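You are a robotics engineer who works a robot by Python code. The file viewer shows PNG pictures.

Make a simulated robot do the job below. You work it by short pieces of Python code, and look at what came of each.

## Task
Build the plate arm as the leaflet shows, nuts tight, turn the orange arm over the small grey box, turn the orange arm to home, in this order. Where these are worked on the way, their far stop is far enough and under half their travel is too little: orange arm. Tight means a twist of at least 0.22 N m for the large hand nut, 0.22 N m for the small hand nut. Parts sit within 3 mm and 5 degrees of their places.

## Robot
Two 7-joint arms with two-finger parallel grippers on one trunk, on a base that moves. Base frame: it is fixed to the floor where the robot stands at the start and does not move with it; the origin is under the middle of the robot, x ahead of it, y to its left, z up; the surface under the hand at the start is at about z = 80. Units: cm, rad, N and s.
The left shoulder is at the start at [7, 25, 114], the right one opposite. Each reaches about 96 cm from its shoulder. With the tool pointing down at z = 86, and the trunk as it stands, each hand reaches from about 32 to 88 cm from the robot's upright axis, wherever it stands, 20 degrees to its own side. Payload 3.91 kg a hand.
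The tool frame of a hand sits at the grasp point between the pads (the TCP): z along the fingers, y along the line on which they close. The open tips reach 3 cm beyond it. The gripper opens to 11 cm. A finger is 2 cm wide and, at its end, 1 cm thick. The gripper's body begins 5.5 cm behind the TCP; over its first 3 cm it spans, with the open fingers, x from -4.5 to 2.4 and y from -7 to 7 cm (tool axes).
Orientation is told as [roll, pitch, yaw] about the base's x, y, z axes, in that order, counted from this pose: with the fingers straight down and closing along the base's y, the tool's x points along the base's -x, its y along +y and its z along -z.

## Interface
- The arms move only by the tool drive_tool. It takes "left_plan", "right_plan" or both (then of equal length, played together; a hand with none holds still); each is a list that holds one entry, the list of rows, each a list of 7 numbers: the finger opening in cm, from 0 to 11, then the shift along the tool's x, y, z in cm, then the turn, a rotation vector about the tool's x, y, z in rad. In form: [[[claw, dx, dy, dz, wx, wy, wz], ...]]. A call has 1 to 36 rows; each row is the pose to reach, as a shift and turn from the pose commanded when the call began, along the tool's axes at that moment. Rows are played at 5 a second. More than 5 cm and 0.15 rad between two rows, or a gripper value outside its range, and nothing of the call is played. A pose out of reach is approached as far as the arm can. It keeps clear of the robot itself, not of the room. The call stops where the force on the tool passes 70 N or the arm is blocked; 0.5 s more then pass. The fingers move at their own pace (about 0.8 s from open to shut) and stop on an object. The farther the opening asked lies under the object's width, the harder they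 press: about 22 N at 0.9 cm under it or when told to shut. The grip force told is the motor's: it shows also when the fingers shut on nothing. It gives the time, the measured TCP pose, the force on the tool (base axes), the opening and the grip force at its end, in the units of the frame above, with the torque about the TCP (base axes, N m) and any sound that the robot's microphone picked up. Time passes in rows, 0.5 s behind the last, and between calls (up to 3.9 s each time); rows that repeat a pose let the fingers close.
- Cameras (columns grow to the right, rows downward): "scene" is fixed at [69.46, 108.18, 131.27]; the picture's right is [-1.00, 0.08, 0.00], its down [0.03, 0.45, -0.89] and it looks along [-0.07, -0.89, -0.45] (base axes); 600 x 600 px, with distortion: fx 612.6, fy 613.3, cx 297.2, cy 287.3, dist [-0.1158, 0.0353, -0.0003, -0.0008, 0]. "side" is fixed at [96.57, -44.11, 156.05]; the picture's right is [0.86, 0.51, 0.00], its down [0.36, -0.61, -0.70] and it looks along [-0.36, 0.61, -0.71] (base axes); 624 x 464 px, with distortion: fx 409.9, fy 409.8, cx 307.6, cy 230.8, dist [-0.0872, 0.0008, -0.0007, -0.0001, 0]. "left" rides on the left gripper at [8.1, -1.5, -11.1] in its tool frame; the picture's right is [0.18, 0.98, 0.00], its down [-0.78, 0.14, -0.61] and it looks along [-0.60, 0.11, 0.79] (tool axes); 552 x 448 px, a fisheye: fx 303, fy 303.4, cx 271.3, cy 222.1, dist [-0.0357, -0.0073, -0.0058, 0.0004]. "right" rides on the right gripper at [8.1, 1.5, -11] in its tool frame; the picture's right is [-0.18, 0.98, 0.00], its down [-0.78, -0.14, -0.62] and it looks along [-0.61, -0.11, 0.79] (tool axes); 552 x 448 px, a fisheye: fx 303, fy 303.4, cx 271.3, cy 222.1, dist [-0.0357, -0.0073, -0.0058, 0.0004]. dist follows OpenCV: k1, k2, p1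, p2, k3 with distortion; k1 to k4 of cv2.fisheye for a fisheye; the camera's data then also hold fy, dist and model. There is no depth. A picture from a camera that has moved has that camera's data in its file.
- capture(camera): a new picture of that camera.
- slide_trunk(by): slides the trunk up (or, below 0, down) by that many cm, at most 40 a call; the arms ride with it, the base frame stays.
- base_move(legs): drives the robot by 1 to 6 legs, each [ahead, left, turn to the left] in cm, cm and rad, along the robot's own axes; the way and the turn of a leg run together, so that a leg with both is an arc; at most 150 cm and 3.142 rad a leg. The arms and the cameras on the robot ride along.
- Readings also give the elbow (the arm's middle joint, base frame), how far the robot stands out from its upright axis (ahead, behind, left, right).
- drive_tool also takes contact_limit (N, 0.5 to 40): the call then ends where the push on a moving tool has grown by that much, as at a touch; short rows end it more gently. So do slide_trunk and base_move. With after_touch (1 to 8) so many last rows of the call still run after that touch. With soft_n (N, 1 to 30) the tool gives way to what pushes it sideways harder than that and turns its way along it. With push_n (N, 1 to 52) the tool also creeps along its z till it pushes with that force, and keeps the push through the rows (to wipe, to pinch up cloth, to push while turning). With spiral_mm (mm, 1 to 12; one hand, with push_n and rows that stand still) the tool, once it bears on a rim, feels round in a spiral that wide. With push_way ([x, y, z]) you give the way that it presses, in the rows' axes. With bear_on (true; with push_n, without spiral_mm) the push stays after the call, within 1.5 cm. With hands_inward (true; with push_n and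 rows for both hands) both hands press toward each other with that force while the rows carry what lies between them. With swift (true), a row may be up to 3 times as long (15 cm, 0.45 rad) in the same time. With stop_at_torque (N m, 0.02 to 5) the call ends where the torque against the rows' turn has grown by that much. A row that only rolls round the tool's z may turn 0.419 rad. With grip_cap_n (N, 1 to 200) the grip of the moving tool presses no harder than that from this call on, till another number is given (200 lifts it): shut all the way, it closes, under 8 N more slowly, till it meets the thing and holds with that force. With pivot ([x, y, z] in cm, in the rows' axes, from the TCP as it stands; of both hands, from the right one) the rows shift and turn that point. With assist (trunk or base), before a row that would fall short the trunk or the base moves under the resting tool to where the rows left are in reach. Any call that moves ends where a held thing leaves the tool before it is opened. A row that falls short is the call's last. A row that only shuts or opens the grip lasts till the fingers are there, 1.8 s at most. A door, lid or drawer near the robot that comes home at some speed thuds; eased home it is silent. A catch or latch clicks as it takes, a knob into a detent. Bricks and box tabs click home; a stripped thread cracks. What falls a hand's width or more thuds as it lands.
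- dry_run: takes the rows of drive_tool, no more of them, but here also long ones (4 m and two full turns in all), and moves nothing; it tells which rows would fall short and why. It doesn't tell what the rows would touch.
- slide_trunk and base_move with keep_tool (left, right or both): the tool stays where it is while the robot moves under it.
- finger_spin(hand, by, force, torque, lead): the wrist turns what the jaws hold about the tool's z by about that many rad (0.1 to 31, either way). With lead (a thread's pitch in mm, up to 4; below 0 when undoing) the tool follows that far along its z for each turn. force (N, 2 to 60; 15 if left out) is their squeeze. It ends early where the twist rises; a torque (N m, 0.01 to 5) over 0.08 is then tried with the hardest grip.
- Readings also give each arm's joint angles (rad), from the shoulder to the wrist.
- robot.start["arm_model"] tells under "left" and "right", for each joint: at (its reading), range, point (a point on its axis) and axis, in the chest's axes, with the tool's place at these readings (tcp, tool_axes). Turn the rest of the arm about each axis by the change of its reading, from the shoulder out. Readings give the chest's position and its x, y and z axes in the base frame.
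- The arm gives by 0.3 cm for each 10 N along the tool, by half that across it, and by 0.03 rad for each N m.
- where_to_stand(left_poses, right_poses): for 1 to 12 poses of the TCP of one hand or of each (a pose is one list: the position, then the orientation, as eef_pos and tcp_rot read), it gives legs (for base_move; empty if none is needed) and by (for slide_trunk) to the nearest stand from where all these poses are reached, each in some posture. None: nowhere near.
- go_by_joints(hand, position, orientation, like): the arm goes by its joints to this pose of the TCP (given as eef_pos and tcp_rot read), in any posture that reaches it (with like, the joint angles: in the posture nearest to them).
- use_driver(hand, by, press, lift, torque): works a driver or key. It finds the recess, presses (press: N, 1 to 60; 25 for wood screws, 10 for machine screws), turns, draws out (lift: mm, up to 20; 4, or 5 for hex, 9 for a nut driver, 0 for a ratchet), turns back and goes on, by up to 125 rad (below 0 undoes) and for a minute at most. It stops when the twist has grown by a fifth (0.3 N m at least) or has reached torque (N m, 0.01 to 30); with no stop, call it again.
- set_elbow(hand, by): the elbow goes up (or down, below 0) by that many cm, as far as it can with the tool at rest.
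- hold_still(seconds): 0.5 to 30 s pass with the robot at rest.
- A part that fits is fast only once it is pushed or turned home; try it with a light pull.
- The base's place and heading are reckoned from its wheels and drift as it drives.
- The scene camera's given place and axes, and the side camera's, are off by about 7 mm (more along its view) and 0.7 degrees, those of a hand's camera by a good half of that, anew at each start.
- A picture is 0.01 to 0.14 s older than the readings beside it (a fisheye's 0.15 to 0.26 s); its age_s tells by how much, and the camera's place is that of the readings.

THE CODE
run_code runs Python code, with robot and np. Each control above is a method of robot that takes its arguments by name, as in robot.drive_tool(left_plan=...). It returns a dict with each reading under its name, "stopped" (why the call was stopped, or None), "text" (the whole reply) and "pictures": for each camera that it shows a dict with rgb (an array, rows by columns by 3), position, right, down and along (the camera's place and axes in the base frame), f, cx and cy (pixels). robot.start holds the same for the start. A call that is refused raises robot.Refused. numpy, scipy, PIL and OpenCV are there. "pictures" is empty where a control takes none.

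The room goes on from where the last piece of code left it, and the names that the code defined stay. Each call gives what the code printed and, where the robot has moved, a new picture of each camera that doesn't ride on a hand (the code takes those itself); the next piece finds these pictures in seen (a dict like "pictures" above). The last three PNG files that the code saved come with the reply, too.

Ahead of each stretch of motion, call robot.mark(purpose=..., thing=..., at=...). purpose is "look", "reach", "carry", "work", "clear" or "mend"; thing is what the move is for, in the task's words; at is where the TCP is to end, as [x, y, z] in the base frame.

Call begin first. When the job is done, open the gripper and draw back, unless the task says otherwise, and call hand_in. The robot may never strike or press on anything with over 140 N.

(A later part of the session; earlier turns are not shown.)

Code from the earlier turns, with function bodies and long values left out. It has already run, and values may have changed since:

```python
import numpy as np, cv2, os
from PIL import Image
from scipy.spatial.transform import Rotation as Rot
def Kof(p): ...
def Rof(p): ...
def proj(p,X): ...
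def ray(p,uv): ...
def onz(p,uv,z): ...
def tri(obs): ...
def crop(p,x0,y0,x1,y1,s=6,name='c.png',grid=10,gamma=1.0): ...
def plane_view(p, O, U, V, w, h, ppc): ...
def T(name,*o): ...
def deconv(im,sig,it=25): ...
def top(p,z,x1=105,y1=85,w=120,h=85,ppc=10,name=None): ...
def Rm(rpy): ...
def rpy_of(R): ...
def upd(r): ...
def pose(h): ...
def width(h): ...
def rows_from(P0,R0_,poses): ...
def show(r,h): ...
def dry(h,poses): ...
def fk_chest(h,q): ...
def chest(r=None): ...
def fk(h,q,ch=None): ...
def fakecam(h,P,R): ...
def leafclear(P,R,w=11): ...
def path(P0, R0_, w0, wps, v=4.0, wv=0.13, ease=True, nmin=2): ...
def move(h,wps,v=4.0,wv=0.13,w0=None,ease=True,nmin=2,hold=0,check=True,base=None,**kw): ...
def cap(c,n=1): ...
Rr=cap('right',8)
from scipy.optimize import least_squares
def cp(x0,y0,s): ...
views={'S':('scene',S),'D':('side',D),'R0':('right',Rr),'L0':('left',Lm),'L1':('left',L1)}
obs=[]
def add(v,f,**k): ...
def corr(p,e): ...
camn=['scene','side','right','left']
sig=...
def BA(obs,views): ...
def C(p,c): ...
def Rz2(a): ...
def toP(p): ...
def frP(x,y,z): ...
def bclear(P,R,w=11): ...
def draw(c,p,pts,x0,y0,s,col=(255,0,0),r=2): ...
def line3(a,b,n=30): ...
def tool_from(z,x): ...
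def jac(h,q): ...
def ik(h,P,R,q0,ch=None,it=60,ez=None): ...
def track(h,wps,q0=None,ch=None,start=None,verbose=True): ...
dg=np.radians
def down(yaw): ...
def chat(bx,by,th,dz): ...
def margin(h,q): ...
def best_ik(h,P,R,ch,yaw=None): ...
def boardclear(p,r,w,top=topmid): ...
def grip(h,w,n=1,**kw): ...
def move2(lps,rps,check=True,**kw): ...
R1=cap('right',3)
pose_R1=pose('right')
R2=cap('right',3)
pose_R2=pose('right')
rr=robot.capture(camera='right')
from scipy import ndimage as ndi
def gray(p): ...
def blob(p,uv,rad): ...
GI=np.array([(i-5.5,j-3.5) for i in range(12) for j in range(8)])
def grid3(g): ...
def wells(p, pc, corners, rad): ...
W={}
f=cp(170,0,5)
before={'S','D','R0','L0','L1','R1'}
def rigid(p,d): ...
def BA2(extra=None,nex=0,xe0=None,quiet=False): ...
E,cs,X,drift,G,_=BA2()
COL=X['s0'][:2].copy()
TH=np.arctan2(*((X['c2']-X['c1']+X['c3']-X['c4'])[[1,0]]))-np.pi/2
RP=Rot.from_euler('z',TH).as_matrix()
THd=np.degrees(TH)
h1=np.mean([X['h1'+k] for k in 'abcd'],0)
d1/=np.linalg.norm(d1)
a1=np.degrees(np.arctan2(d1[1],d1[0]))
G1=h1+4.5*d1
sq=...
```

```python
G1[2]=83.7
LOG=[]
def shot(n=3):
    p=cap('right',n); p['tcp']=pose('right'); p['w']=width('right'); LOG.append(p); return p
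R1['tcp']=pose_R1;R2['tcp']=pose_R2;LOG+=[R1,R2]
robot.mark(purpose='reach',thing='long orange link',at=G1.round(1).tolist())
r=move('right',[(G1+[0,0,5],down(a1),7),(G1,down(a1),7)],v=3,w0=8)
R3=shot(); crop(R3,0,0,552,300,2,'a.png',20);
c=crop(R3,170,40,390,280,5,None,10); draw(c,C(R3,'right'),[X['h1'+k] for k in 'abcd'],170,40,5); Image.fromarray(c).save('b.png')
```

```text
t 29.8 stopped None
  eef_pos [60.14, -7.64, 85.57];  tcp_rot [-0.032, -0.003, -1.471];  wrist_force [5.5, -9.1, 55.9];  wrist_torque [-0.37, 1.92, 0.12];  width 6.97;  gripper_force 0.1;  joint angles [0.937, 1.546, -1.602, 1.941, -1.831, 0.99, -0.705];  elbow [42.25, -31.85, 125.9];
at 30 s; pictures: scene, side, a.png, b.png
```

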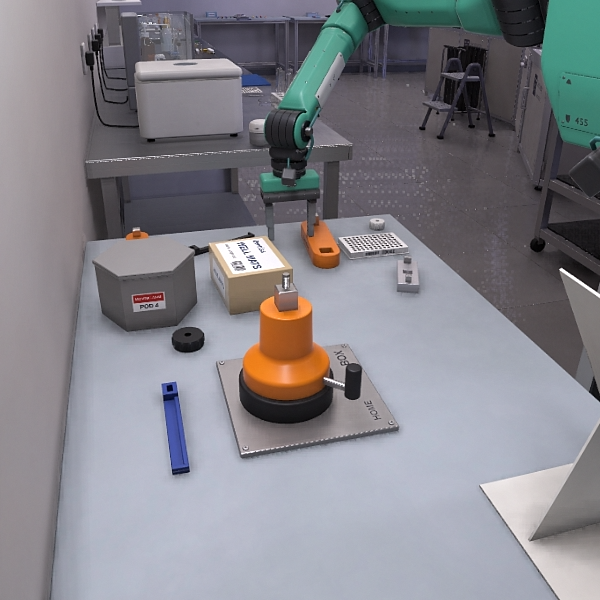

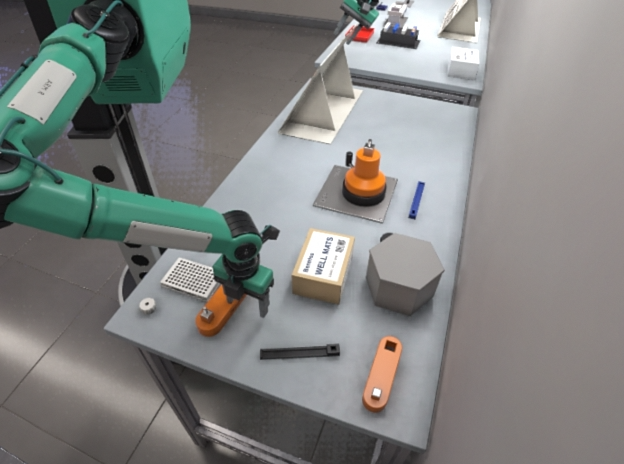

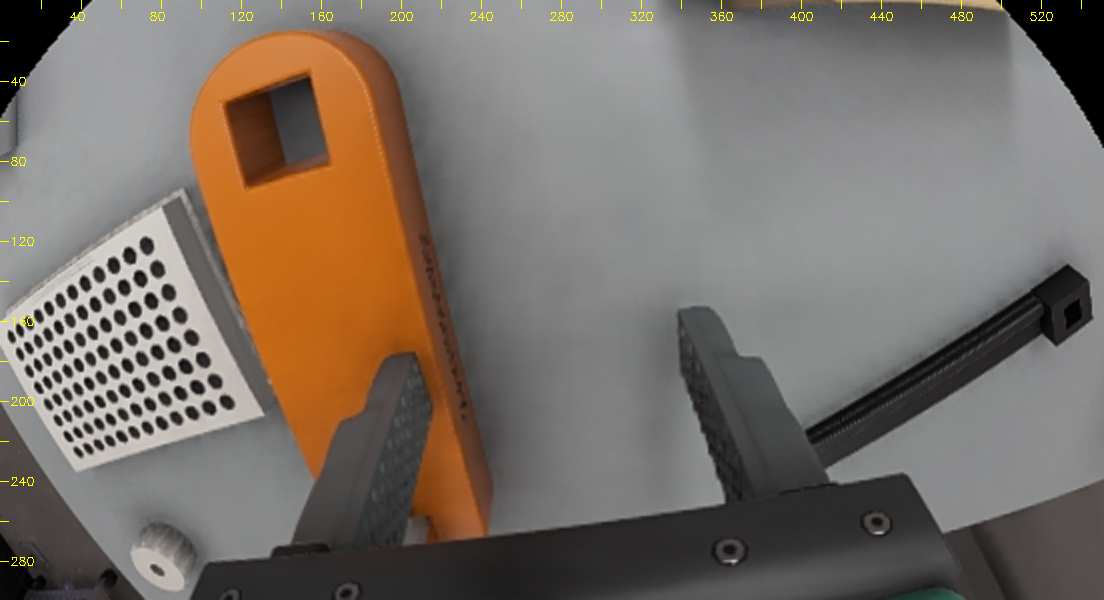

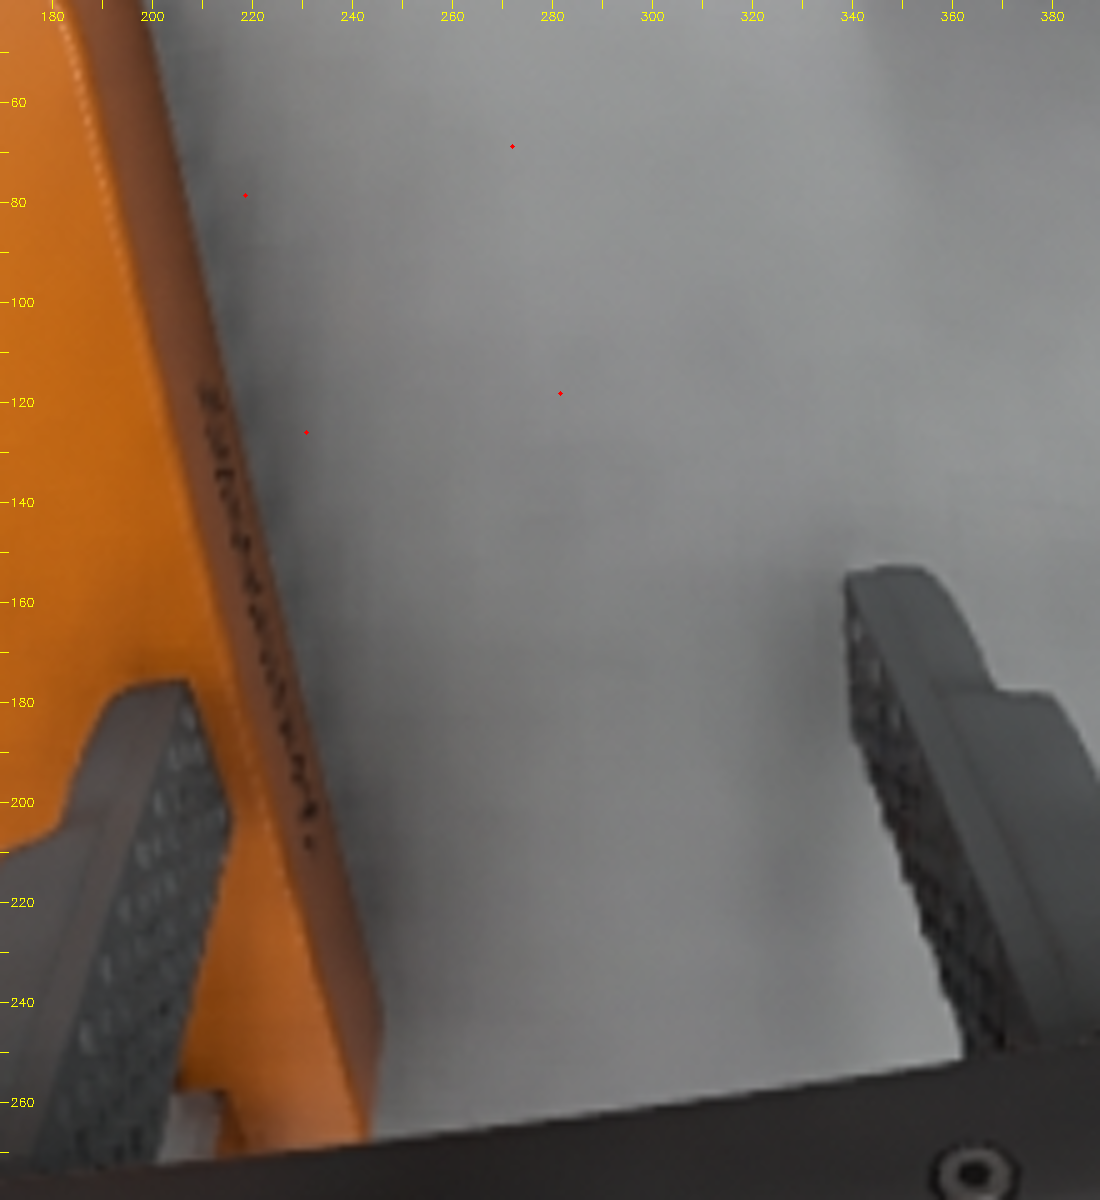

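```python
print(r['text'])
R3c=C(R3,'right'); f=cp(0,0,2)
hc=onz(R3c,[f(221,102),f(312,70),f(331,165),f(246,189)],82.8); print(hc.round(2),hc.mean(0))
print(onz(R3c,[f(386,170),f(420,288),f(474,500)],82.8).round(2))
W['R3']=wells(R3,R3c,[(95,f(146,245)),(88,f(227,402)),(0,f(79,452))],3.2)
Sx=cap('scene',3);Dx=cap('side',3)
crop(Dx,130,230,350,380,5,'a.png',10);crop(Sx,250,170,420,290,6,'b.png',10);
```

```text
time: 29.8
left_eef_pos: [38.23, 80.12, 109.87]
left_tcp_rot: [0.52, 0.002, 1.744]
left_wrist_force: [0.1, -0.1, 0.9]
left_wrist_torque: [0.05, 0.01, -0.01]
left_width: 3.99
left_gripper_force: 0.1
left_joint angles: [1.662, 0.785, -1.751, 1.415, 1.81, -1.963, 1.89]
left_elbow: [10.67, 84.19, 130.52]
right_eef_pos: [60.14, -7.64, 85.57]
right_tcp_rot: [-0.032, -0.003, -1.471]
right_wrist_force: [5.5, -9.1, 55.9]
right_wrist_torque: [-0.37, 1.92, 0.12]
right_width: 6.97
right_gripper_force: 0.1
right_joint angles: [0.937, 1.546, -1.602, 1.941, -1.831, 0.99, -0.705]
right_elbow: [42.25, -31.85, 125.9]
right joints allow a turn about the tool's z of: [3.665, -2.269]
trunk travel left (down, up): [-71.4, 22.6]
robot x, y, heading: [3.35, 20.72, 0.494]
stands out: [74.5, 29.0, 59.9, 71.5]
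chest position: [3.36, 21.22, 127.94]
chest axes: [[0.8796, 0.4757, -0.0009], [-0.4757, 0.8796, -0.0018], [-0.0001, 0.002, 1.0]]
[[52.6   0.79 82.8 ]
 [55.24  0.9  82.8 ]
 [55.31 -1.64 82.8 ]
 [52.81 -1.75 82.8 ]] [53.99034983 -0.42283453 82.8       ]
[[ 56.68  -2.02  82.8 ]
 [ 57.    -5.24  82.8 ]
 [ 57.32 -12.62  82.8 ]]
[43.444 -6.734 81.554  0.172  0.9  ] 96
at 30 s; pictures: a.png, b.png
```

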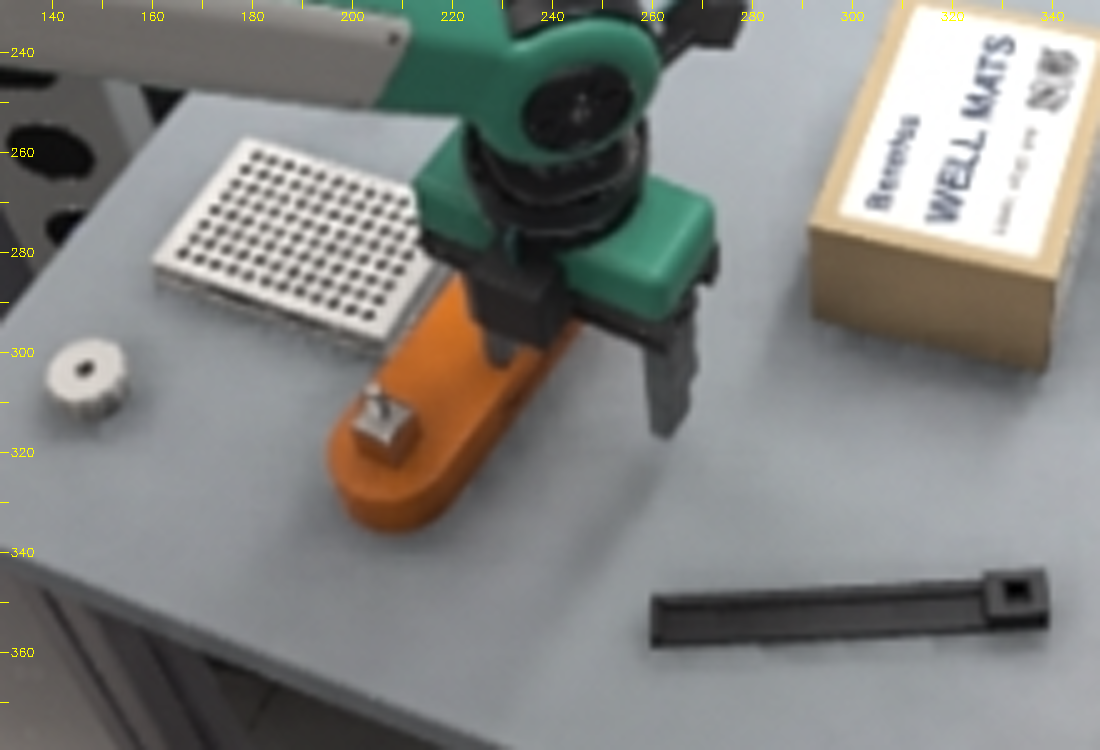

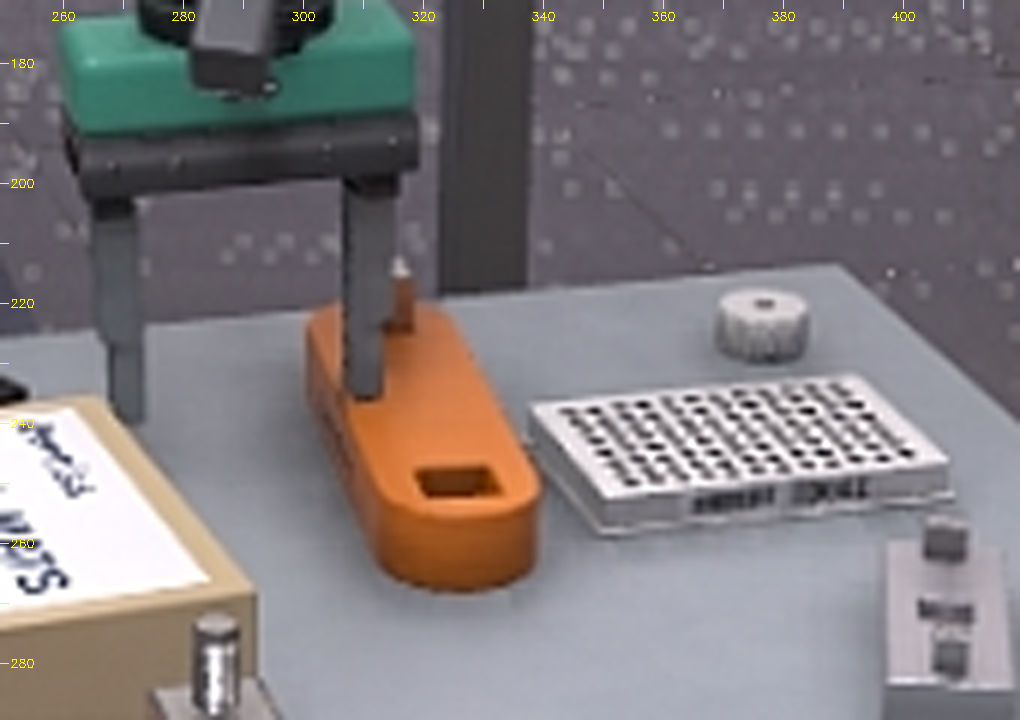

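```python
h1=hc.mean(0); a1=-86.4; d1=np.array([np.cos(dg(a1)),np.sin(dg(a1)),0]); G1old=G1.copy()
G1=h1+4.5*d1; G1[2]=83.75
robot.mark(purpose='mend',thing='long orange link (it moved; reach for it anew)',at=G1.round(1).tolist())
r=move('right',[(G1old+[0,0,4.2],down(-84.65),7),((G1old+G1)/2+[0,0,5.2],down(-85.5),6.8),(G1+[0,0,4.3],down(a1),6.4)],v=2.0,base=(G1old,down(-84.65043)),w0=7)
R4=shot(); c=crop(R4,130,10,420,290,4,None,10); draw(c,C(R4,'right'),hc,130,10,4); Image.fromarray(c).save('b.png')
```

```text
t 32.7 stopped None
  eef_pos [54.36, -4.84, 87.98];  tcp_rot [0.0, 0.0, -1.505];  wrist_force [0.4, -0.7, 0.5];  wrist_torque [0.02, 0.0, -0.01];  width 6.36;  gripper_force 0.0;  joint angles [0.902, 1.613, -1.59, 2.178, -1.99, 1.004, -0.45];  elbow [40.48, -32.87, 127.72];
at 33 s; pictures: scene, side, b.png
```

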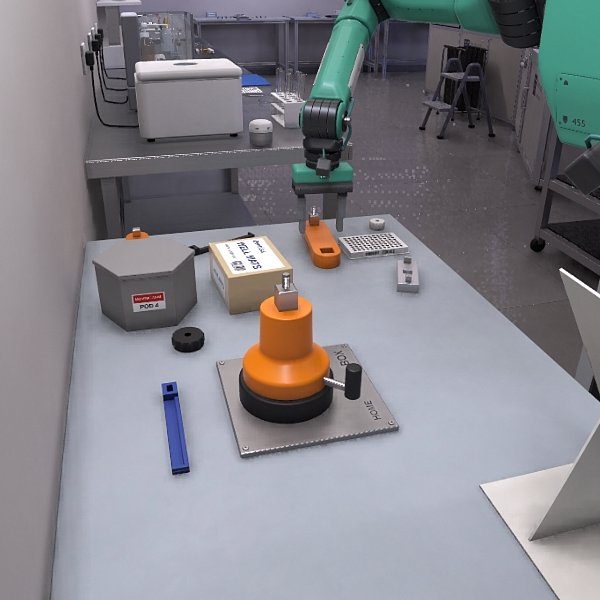

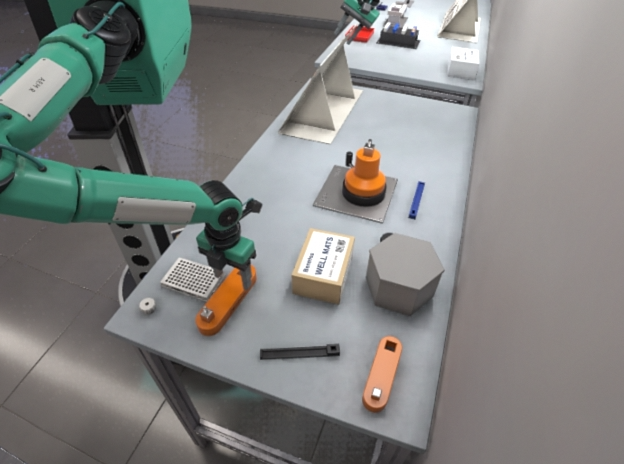

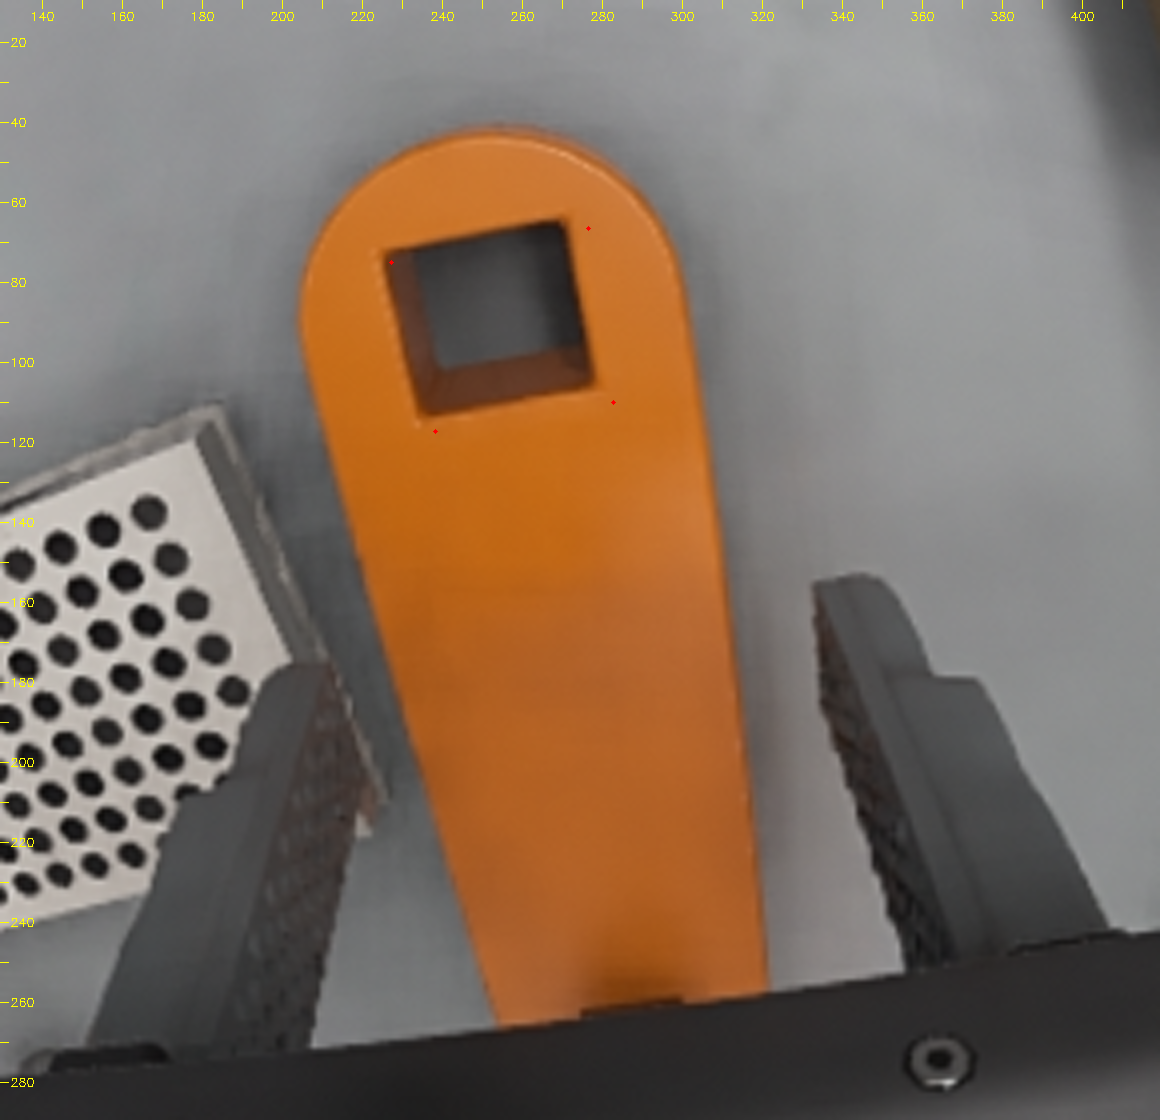

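```python
def samp(im,uv): 
    return np.stack([ndi.map_coordinates(im[...,k],[uv[...,1],uv[...,0]],order=3,mode='nearest',prefilter=False) for k in range(3)],-1)
def seg(a,b,n=8,m=0.12): 
    a,b=np.array(a,float),np.array(b,float); t=np.linspace(m,1-m,n)[:,None]; return a+(b-a)*t,np.tile(b-a,(n,1))
def arc(c,r,a0=0,a1=360,n=16):
    t=np.radians(np.linspace(a0,a1,n,endpoint=abs(a1-a0)<359)); 
    return np.array(c,float)+r*np.c_[np.cos(t),np.sin(t),0*t],np.c_[-np.sin(t),np.cos(t),0*t]
def square(c,s,sides=(0,1,2,3),n=6,sy=None):
    sy=sy or s; k=[(1,-1),(1,1),(-1,1),(-1,-1)]; c=np.array(c,float)  # side0:+x 1:+y 2:-x 3:-y
    p=[c+np.array([a*s/2,b*sy/2,0]) for a,b in k]; return [seg(p[i],p[(i+1)%4],n) for i in sides]
def place(ed,x,y,a,z=0):
    M=Rot.from_euler('z',a).as_matrix(); return [(p@M.T+[x,y,z],t@M.T) for p,t in ed]
def fit(items,x0,prior=None,rng=(4,2.5,1.5),thr=4,name=None,s=4,gamma=1.0,pad=15):
    # items: [(camera dict, model(x)->edges)]
    x=np.array(x0,float); pre=[np.stack([ndi.spline_filter(p['rgb'][...,k].astype(float),3) for k in range(3)],-1) for p,m in items]
    for R_ in rng:
        M=[]
        for (p,m),im in zip(items,pre):
            ed=m(x); P=np.concatenate([e[0] for e in ed]); T_=np.concatenate([e[1] for e in ed])
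            u=proj(p,P); t=proj(p,P+1e-3*T_)-u; t/=np.linalg.norm(t,axis=1,keepdims=True); n=np.c_[-t[:,1],t[:,0]]
            o=np.arange(-R_-0.5,R_+0.51,0.1)
            pr=np.mean([samp(im,u[:,None]+o[None,:,None]*n[:,None]+k*t[:,None]) for k in(-1,0,1)],0)
            g=np.linalg.norm(pr[:,10:]-pr[:,:-10],axis=2); oo=o[5:-5]; i=g.argmax(1)
            ok=(g.max(1)>thr)&(i>0)&(i<len(oo)-1)
            M.append((u+oo[i][:,None]*n,n,ok))
        def res(x):
            r=[]
            for (p,m),(q,n,ok) in zip(items,M):
                u=proj(p,np.concatenate([e[0] for e in m(x)])); r.append((((u-q)*n).sum(1))[ok]/0.3)
            if prior is not None: r.append((x-np.array(x0))/np.array(prior))
            return np.concatenate(r)
        so=least_squares(res,x,loss='cauchy',f_scale=1.5); x=so.x
    print('fit',x.round(3),'med px',round(float(np.median(np.abs(so.fun)))*.3,2),'n',[f'{ok.sum()}/{len(ok)}' for q,n,ok in M])
    if name:
        cs_=[]
        for (p,m),(q,n,ok) in zip(items,M):
            P=np.concatenate([e[0] for e in m(x)]); u=proj(p,P); H,W_=p['rgb'].shape[:2]
            x0_,y0_=np.maximum(u.min(0)-pad,0).astype(int); x1_,y1_=np.minimum(u.max(0)+pad,[W_,H]).astype(int)
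            ss=int(max(2,min(14,900//max(x1_-x0_,y1_-y0_)))) if s is None else s
            c=crop(p,x0_,y0_,x1_,y1_,ss,None,10,gamma); draw(c,p,P,x0_,y0_,ss,(0,255,0),1); cs_.append(c)
        H=max(c.shape[0] for c in cs_); Image.fromarray(np.concatenate([np.pad(c,((0,H-c.shape[0]),(0,4),(0,0))) for c in cs_],1)).save(name)
    return x
def linkm(x,L=9):  # x,y,a,hole,width,z
    w=x[4]; ed=square((0,0,0),x[3])+[seg((0,w/2,0),(L,w/2,0),14,0),seg((0,-w/2,0),(L,-w/2,0),14,0)]
    return place(ed,x[0],x[1],x[2],x[5])
R4c=C(R4,'right')
xl=fit([(R4c,linkm)],[53.8,-0.2,dg(-86.4),2.45,5.0,82.7],[1,1,.1,.3,.3,.001],name='a.png'); print(np.degrees(xl[2]))
xo=fit([(cs['R2'],lambda x:linkm(x,13)),(cs['R0'],lambda x:linkm(x,13)),(cs['D'],lambda x:linkm(x,13)[:4]),(cs['S'],lambda x:linkm(x,13)[:4])],[59.33,-3.09,dg(-84.65),2.5,5.0,82.7],[1,1,.1,.3,.3,.5],rng=(1.5,1.2,1),name='b.png',s=4)
# tool frame of the link
P,R=pose('right'); print(R.T@(np.r_[xl[:2],82.7]-P))
```

```text
fit [53.79  -0.255 -1.509  2.524  5.32  82.7  ] med px 0.1 n ['52/52']
-86.4332710729747
fit [59.307 -3.098 -1.476  2.527  5.273 82.779] med px 0.11 n ['52/52', '52/52', '24/24', '24/24']
[ 4.61225881 -0.26762043  5.28      ]
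at 33 s; pictures: a.png, b.png
```

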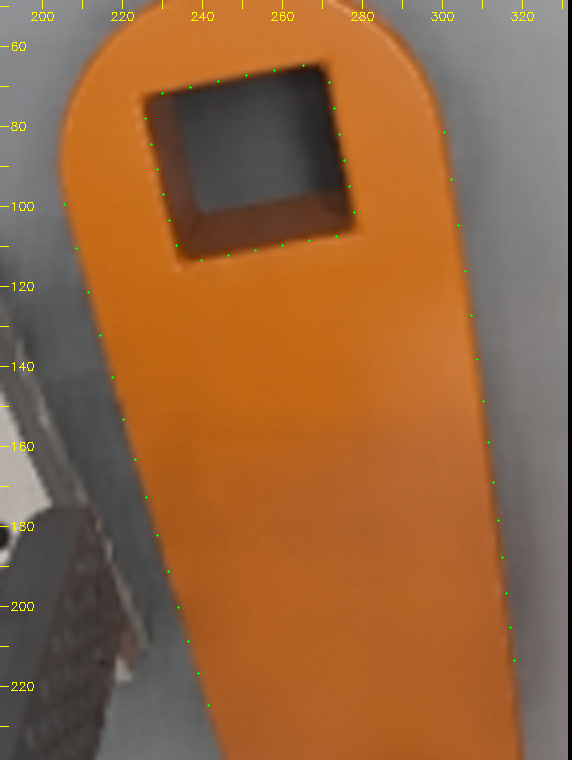

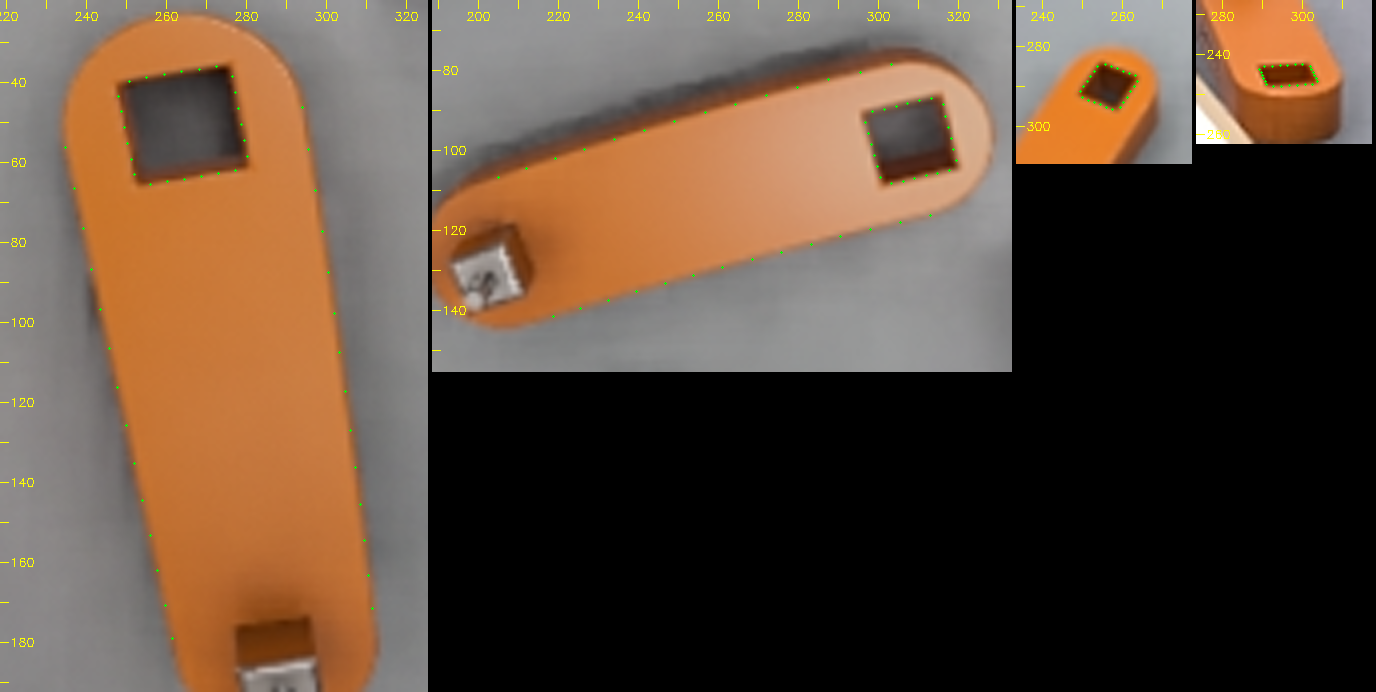

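```python
# nominal camera mount, averaged over the readings so far
def mount():
    ts=[p['tcp'][1].T@(p['position']-p['tcp'][0]) for p in LOG]; Ms=[Rof(p)@p['tcp'][1] for p in LOG]
    return np.array(ts),Rot.from_matrix(Ms)
ts,Ms=mount(); print(ts.round(2))
tN=np.array([8.1,1.5,-11.03]); MN=Ms.mean().as_matrix(); print(MN.round(4))
def toolcam(p):
    q=dict(p); q['position']=tN.copy(); q['right'],q['down'],q['along']=MN; return corr(q,E['right'])
def tcp_cam(p):
    R=Rof(p).T@MN; u,s,vt=np.linalg.svd(R); R=u@vt; return p['position']-R@tN,R
for p in LOG: 
    P,R=tcp_cam(p); print((P-p['tcp'][0]).round(2),(rpy_of(R)-rpy_of(p['tcp'][1])).round(4))
f=cp(130,10,4); tc=toolcam(R4)
print(onz(tc,[f(812,581),f(331,661),f(822,700),f(360,765)],3.0).round(2), R4['w'])
crop(R4,180,160,240,225,10,'a.png',5,gamma=0.7);crop(R4,315,140,375,205,10,'b.png',5,gamma=0.7);
```

```text
[[  7.99   1.55 -11.13]
 [  8.01   1.44 -11.05]
 [  8.03   1.39 -11.25]
 [  8.08   1.37 -11.13]]
[[-1.790e-01  9.838e-01  6.000e-04]
 [-7.760e-01 -1.408e-01 -6.148e-01]
 [-6.048e-01 -1.106e-01  7.887e-01]]
[ 0.03 -0.09  0.09] [-0.002   0.0016 -0.0009]
[-0.02 -0.08  0.01] [0.001  0.0013 0.0017]
[-0.11 -0.1   0.24] [-0.0016 -0.0017  0.0003]
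[-0.1  -0.04  0.11] [ 0.0027 -0.0011 -0.0011]
[[ 1.08  3.43  3.  ]
 [ 1.05 -2.99  3.  ]
 [-0.75  3.43  3.  ]
 [-0.65 -3.06  3.  ]] 6.36
at 33 s; pictures: a.png, b.png
```

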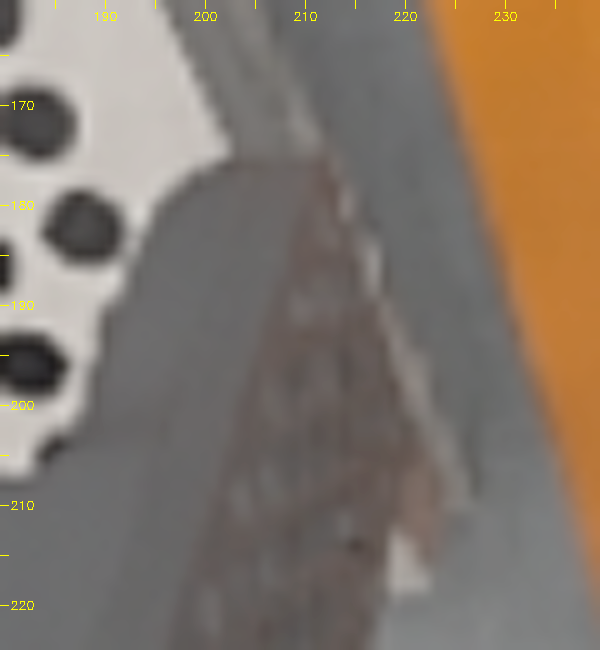

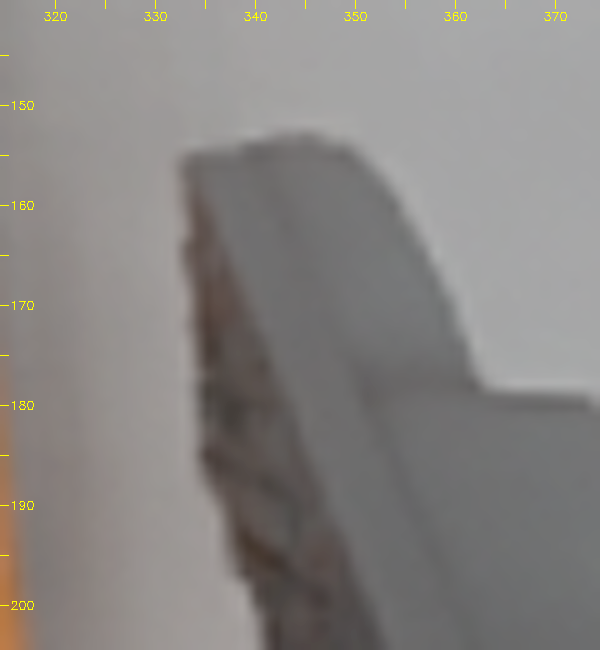

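```python
tN=np.array([8.07,1.46,-11.05])
def wells_auto(p,pc,rad):
    out=[]
    for i,u in enumerate(proj(pc,grid3(G))):
        if not(8<u[0]<544 and 8<u[1]<250): continue
        b=blob(p,u,rad)
        if b is None: continue
        b=blob(p,b,rad)
        if b is not None and np.hypot(*(np.array(b)-u))<4: out.append((i,b))
    d=np.array([np.array(b)-proj(pc,grid3(G)[i])[0] for i,b in out]); m=np.median(d,0); k=np.linalg.norm(d-m,axis=1)<0.9
    print(len(out),k.sum(),m); return [o for o,kk in zip(out,k) if kk]
W['R4']=wells_auto(R4,R4c,4.8)
views['R4']=('right',R4); views['R3']=('right',R3)
f=cp(0,0,2); add('R3',f,kh=(1073,313.5),sn=(157,569.5))
fing=[(6.36,1,1,(332.4,154.9)),(6.36,-1,1,(334.4,185.3)),(6.36,1,-1,(212.4,175.2)),(6.36,-1,-1,(221.3,203.5)),
      (6.97,1,1,cp(170,40,5)(843,575)),(6.97,-1,1,cp(170,40,5)(852,733)),(6.97,1,-1,cp(170,40,5)(189,680)),(6.97,-1,-1,cp(170,40,5)(232,820)),
      (11.0,1,1,cp(330,0,5)(226,753)),(11.0,-1,1,cp(330,0,5)(226,905))]
def extra(E_,cs_,X_,xe):
    q=dict(R4); q['position']=tN.copy(); q['right'],q['down'],q['along']=MN; q=corr(q,E_['right'])
    P=np.array([(sx*xe[0],sy*(w/2+xe[2]),xe[1]) for w,sx,sy,u in fing])
    return np.r_[((proj(q,P)-np.array([u for *_,u in fing]))/0.7).ravel(),(xe[0]-.9)/.1,(xe[1]-3)/.05,xe[2]/.03]
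E,cs,X,drift,G,xe=BA2(extra,3,[.9,3,0]); print(xe, extra(E,cs,X,xe).round(1))
xl=fit([(C(R4,'right'),linkm)],[53.7,-0.25,dg(-86.4),2.52,5.3,82.75],[1,1,.1,.02,.02,.2]); 
P,R=tcp_cam(R4); print(P,pose('right')[0],R.T@(np.r_[xl[:2],xl[5]]-P),X['s0'],X['c1'],X['sbr'])
```

```text
93 90 [ 0.23674461 -1.29922476]
right [-0.2466  0.1662  0.0514 -0.0048 -0.0058 -0.0033] +- [0.0359 0.0433 0.0993 0.0017 0.002  0.0019]
drift [-0.065  -0.234  -0.0076] grid [43.2231 -6.7987 81.3705  0.1686  0.8992] cost 78.4
R0 [-0.0002 -0.0081 -0.0348 -0.0005  0.0003 -0.0002]
L0 [-0.0068  0.0017 -0.0162  0.0005  0.0011 -0.0001]
L1 [ 0.0054 -0.0034  0.0095 -0.0006 -0.001  -0.0004]
R1 [ 0.0322 -0.0553  0.0819 -0.0005 -0.0007  0.0001]
R2 [ 0.0138  0.012  -0.02    0.0001  0.0008  0.0002]
R4 [ 0.0124  0.0223 -0.0186  0.0008 -0.0001  0.0021]
R3 [-0.0265 -0.002  -0.0042 -0.001  -0.0018 -0.0047]
[0.94049597 3.00230125 0.02816445] [-0.4  0.6  0.4  0.8 -0.2 -0.5  0.2 -0.3 -0.4  0.1  0.2 -1.4 -0.5  0.5
  0.7  0.9 -0.5  0.  -0.2 -0.2  0.4  0.   0.9]
fit [53.636 -0.311 -1.507  2.517  5.302 82.758] med px 0.11 n ['52/52']
[54.29504704 -4.84827211 88.06542412] [54.36 -4.84 87.98] [ 4.57666198 -0.37874255  5.30146365] [64.70201929 41.5902201  98.28428921] [74.15068717 33.22383809 80.63075236] [50.26852862 22.66053644 80.18778252]
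at 33 s; pictures: none, as the robot has not moved
```

```python
a1=np.degrees(xl[2]); d1=np.array([np.cos(xl[2]),np.sin(xl[2]),0]); G1=np.r_[xl[:2],0]+4.3*d1; G1[2]=83.8
robot.mark(purpose='reach',thing='long orange link',at=G1.round(1).tolist())
r=move('right',[(G1+[0,0,3.0],down(a1),6.4),(G1,down(a1),6.4)],v=0.8,base=tcp_cam(R4),contact_limit=8)
if r and not r['stopped']:
    R5=shot(); r=grip('right',0); R6=shot()
    crop(R6,130,10,420,290,4,'a.png',10)
```

```text
t 35.0 stopped None
  eef_pos [53.86, -4.45, 83.66];  tcp_rot [0.0, 0.0, -1.505];  wrist_force [0.4, 0.3, 1.1];  wrist_torque [-0.02, 0.01, 0.02];  width 6.36;  gripper_force 0.0;  joint angles [0.841, 1.541, -1.628, 2.115, -2.075, 0.93, -0.394];  elbow [42.53, -31.5, 125.6];
t 35.9 stopped None
  eef_pos [53.85, -4.45, 83.67];  tcp_rot [-0.002, 0.0, -1.507];  wrist_force [-0.5, 0.0, -0.3];  wrist_torque [-0.2, -0.07, -0.06];  width 5.4;  gripper_force 22.2;  joint angles [0.841, 1.541, -1.628, 2.115, -2.073, 0.932, -0.394];  elbow [42.53, -31.5, 125.6];
at 36 s; pictures: scene, side, a.png
```

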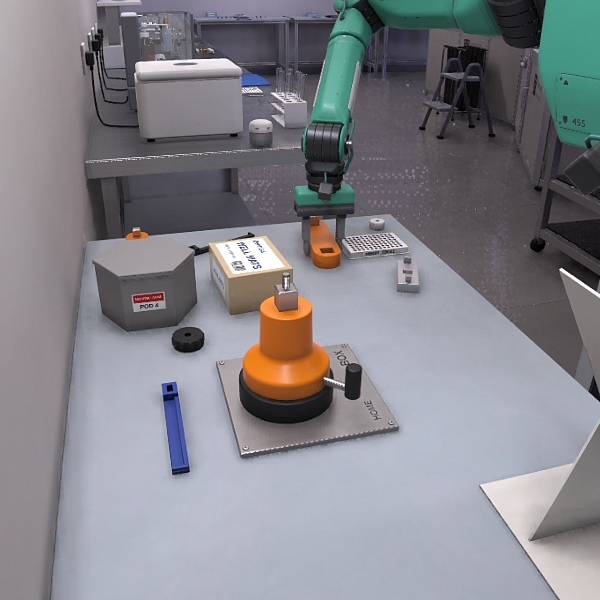

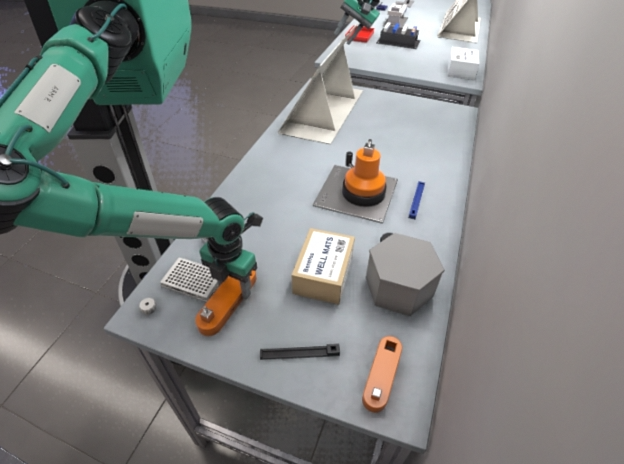

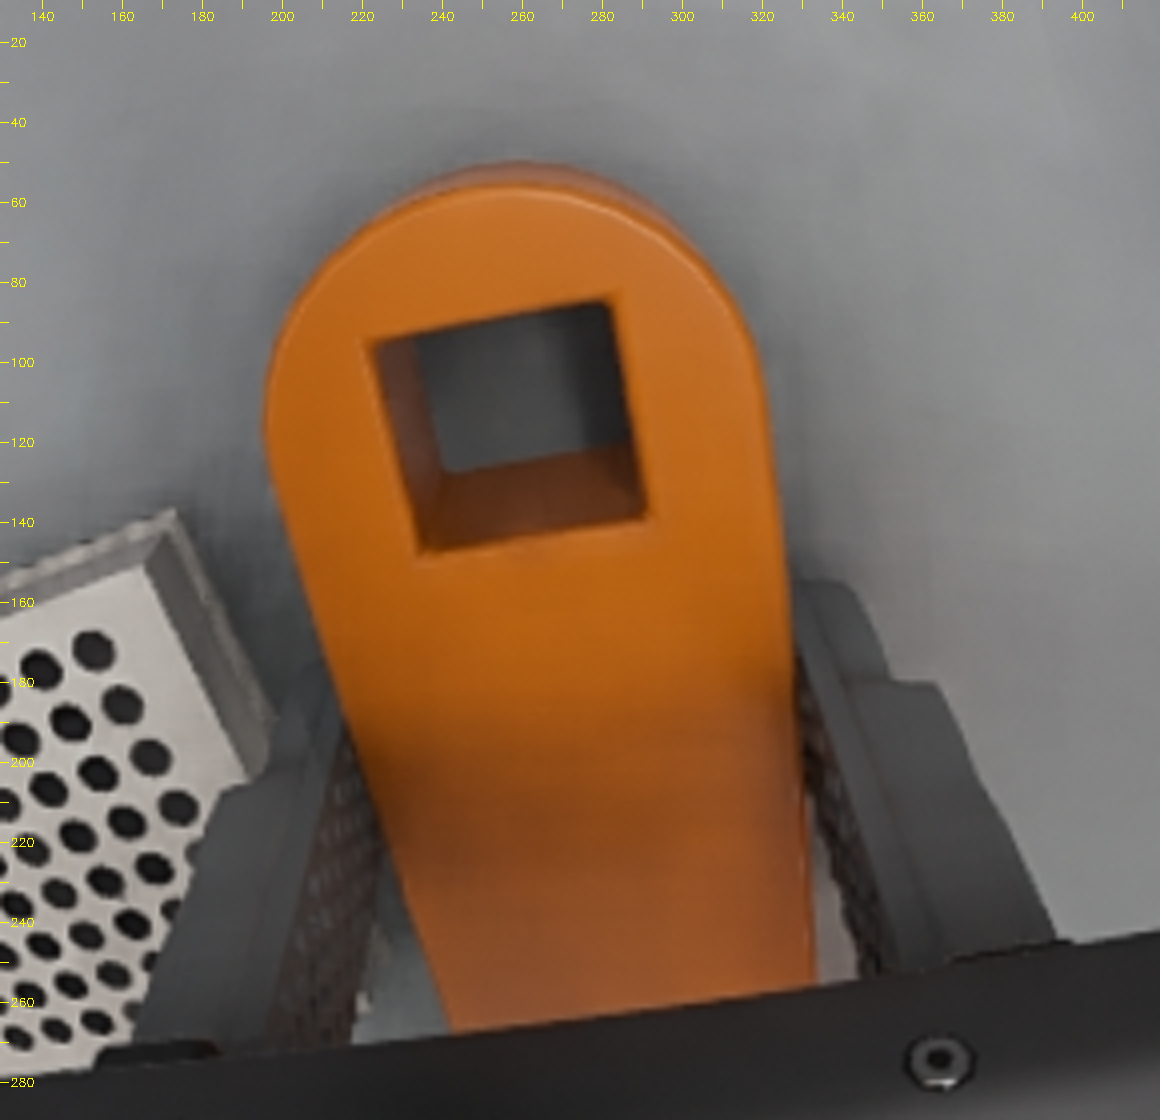

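```python
TC=toolcam(R6)
def tcam(p): q=toolcam(p); return q
def linkt(x,L=7):  # tool frame: hole x,y, angle, hole, width, z
    w=x[4]; ed=square((0,0,0),x[3])+[seg((0,w/2,0),(L,w/2,0),14,0),seg((0,-w/2,0),(L,-w/2,0),14,0)]
    return place(ed,x[0],x[1],x[2],x[5])
xt=fit([(tcam(R6),linkt)],[4.3,0,np.pi,2.52,5.3,0.95],[1,1,.1,.05,.03,.3],name='a.png',s=3)
Sn,Dn=cs['S'],cs['D']
def pegm(x,cam):
    s=x[3]; z1,z0=x[4],x[5]
    if cam=='S': ed=square((0,0,z1),s,(0,1,2))+square((0,0,z0),s,(1,))+[seg((-s/2,s/2,z0),(-s/2,s/2,z1)),seg((s/2,-s/2,z0),(s/2,-s/2,z1)),arc((0,0,z0),x[6],200,340,10)]
    else: ed=square((0,0,z1),s,(3,))+square((0,0,z0),s,(3,))+[seg((-s/2,-s/2,z0),(-s/2,-s/2,z1)),seg((s/2,s/2,z0),(s/2,s/2,z1)),arc((0,0,z0),x[6],-10,50,6),arc((0,0,z0),x[6],160,200,6)]
    return place(ed,x[0],x[1],x[2])
xp=fit([(Sn,lambda x:pegm(x,'S')),(Dn,lambda x:pegm(x,'D'))],[64.7,41.59,TH,2.35,96.4,93.9,3.1],[.5,.5,.05,.2,.5,.5,.3],rng=(2.5,1.5,1),name='b.png',s=10)
print(np.degrees(xp[2]))
```

```text
fit [4.217 0.013 3.142 2.505 5.3   1.043] med px 0.19 n ['51/52']
fit [64.702 41.723  0.201  2.331 96.664 93.925  3.096] med px 0.13 n ['48/50', '39/40']
11.540026752344062
at 36 s; pictures: a.png, b.png
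```

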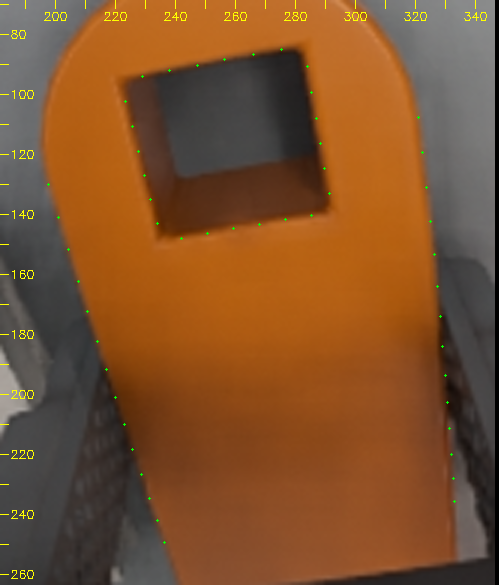

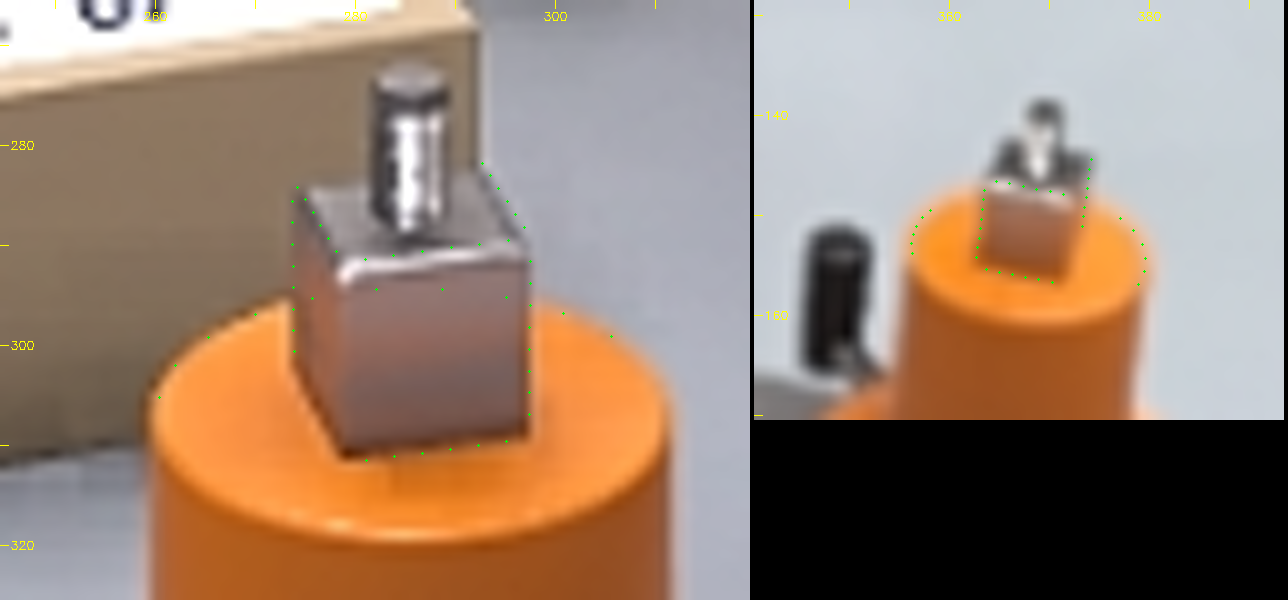

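```python
COL=np.array([64.70,41.65]); TH=np.arctan2(*((X['c2']-X['c1']+X['c3']-X['c4'])[[1,0]]))-np.pi/2; THd=np.degrees(TH); print(THd)
RP=Rot.from_euler('z',TH).as_matrix(); Xp,Yp=RP[:,0],RP[:,1]
P,R=pose('right')
hov=frP(0,4.22,103.2)
wps=[(P+[0.3,0,4],down(a1-2),0),(P+[2,6,14],down(a1-40),0),((60,20,104.5),down(-185),0),(frP(-0.3,1.0,104.6),down(THd-262),0),(hov,down(THd-270),0)]
robot.mark(purpose='carry',thing='long orange link, onto the column',at=frP(0,4.22,97.6).round(1).tolist())
r=move('right',wps,v=4,wv=0.135)
R7=shot(); crop(R7,130,10,420,290,4,'a.png',10);
```

```text
9.67158145291011
t 41.7 stopped None
  eef_pos [63.95, 45.69, 103.21];  tcp_rot [0.0, 0.006, 1.737];  wrist_force [0.6, 0.5, -2.8];  wrist_torque [-0.15, -0.07, 0.02];  width 5.4;  gripper_force 22.0;  joint angles [1.365, 0.379, -1.381, 1.445, -1.78, 1.66, 2.939];  elbow [60.45, 8.74, 119.85];
at 42 s; pictures: scene, side, a.png
```

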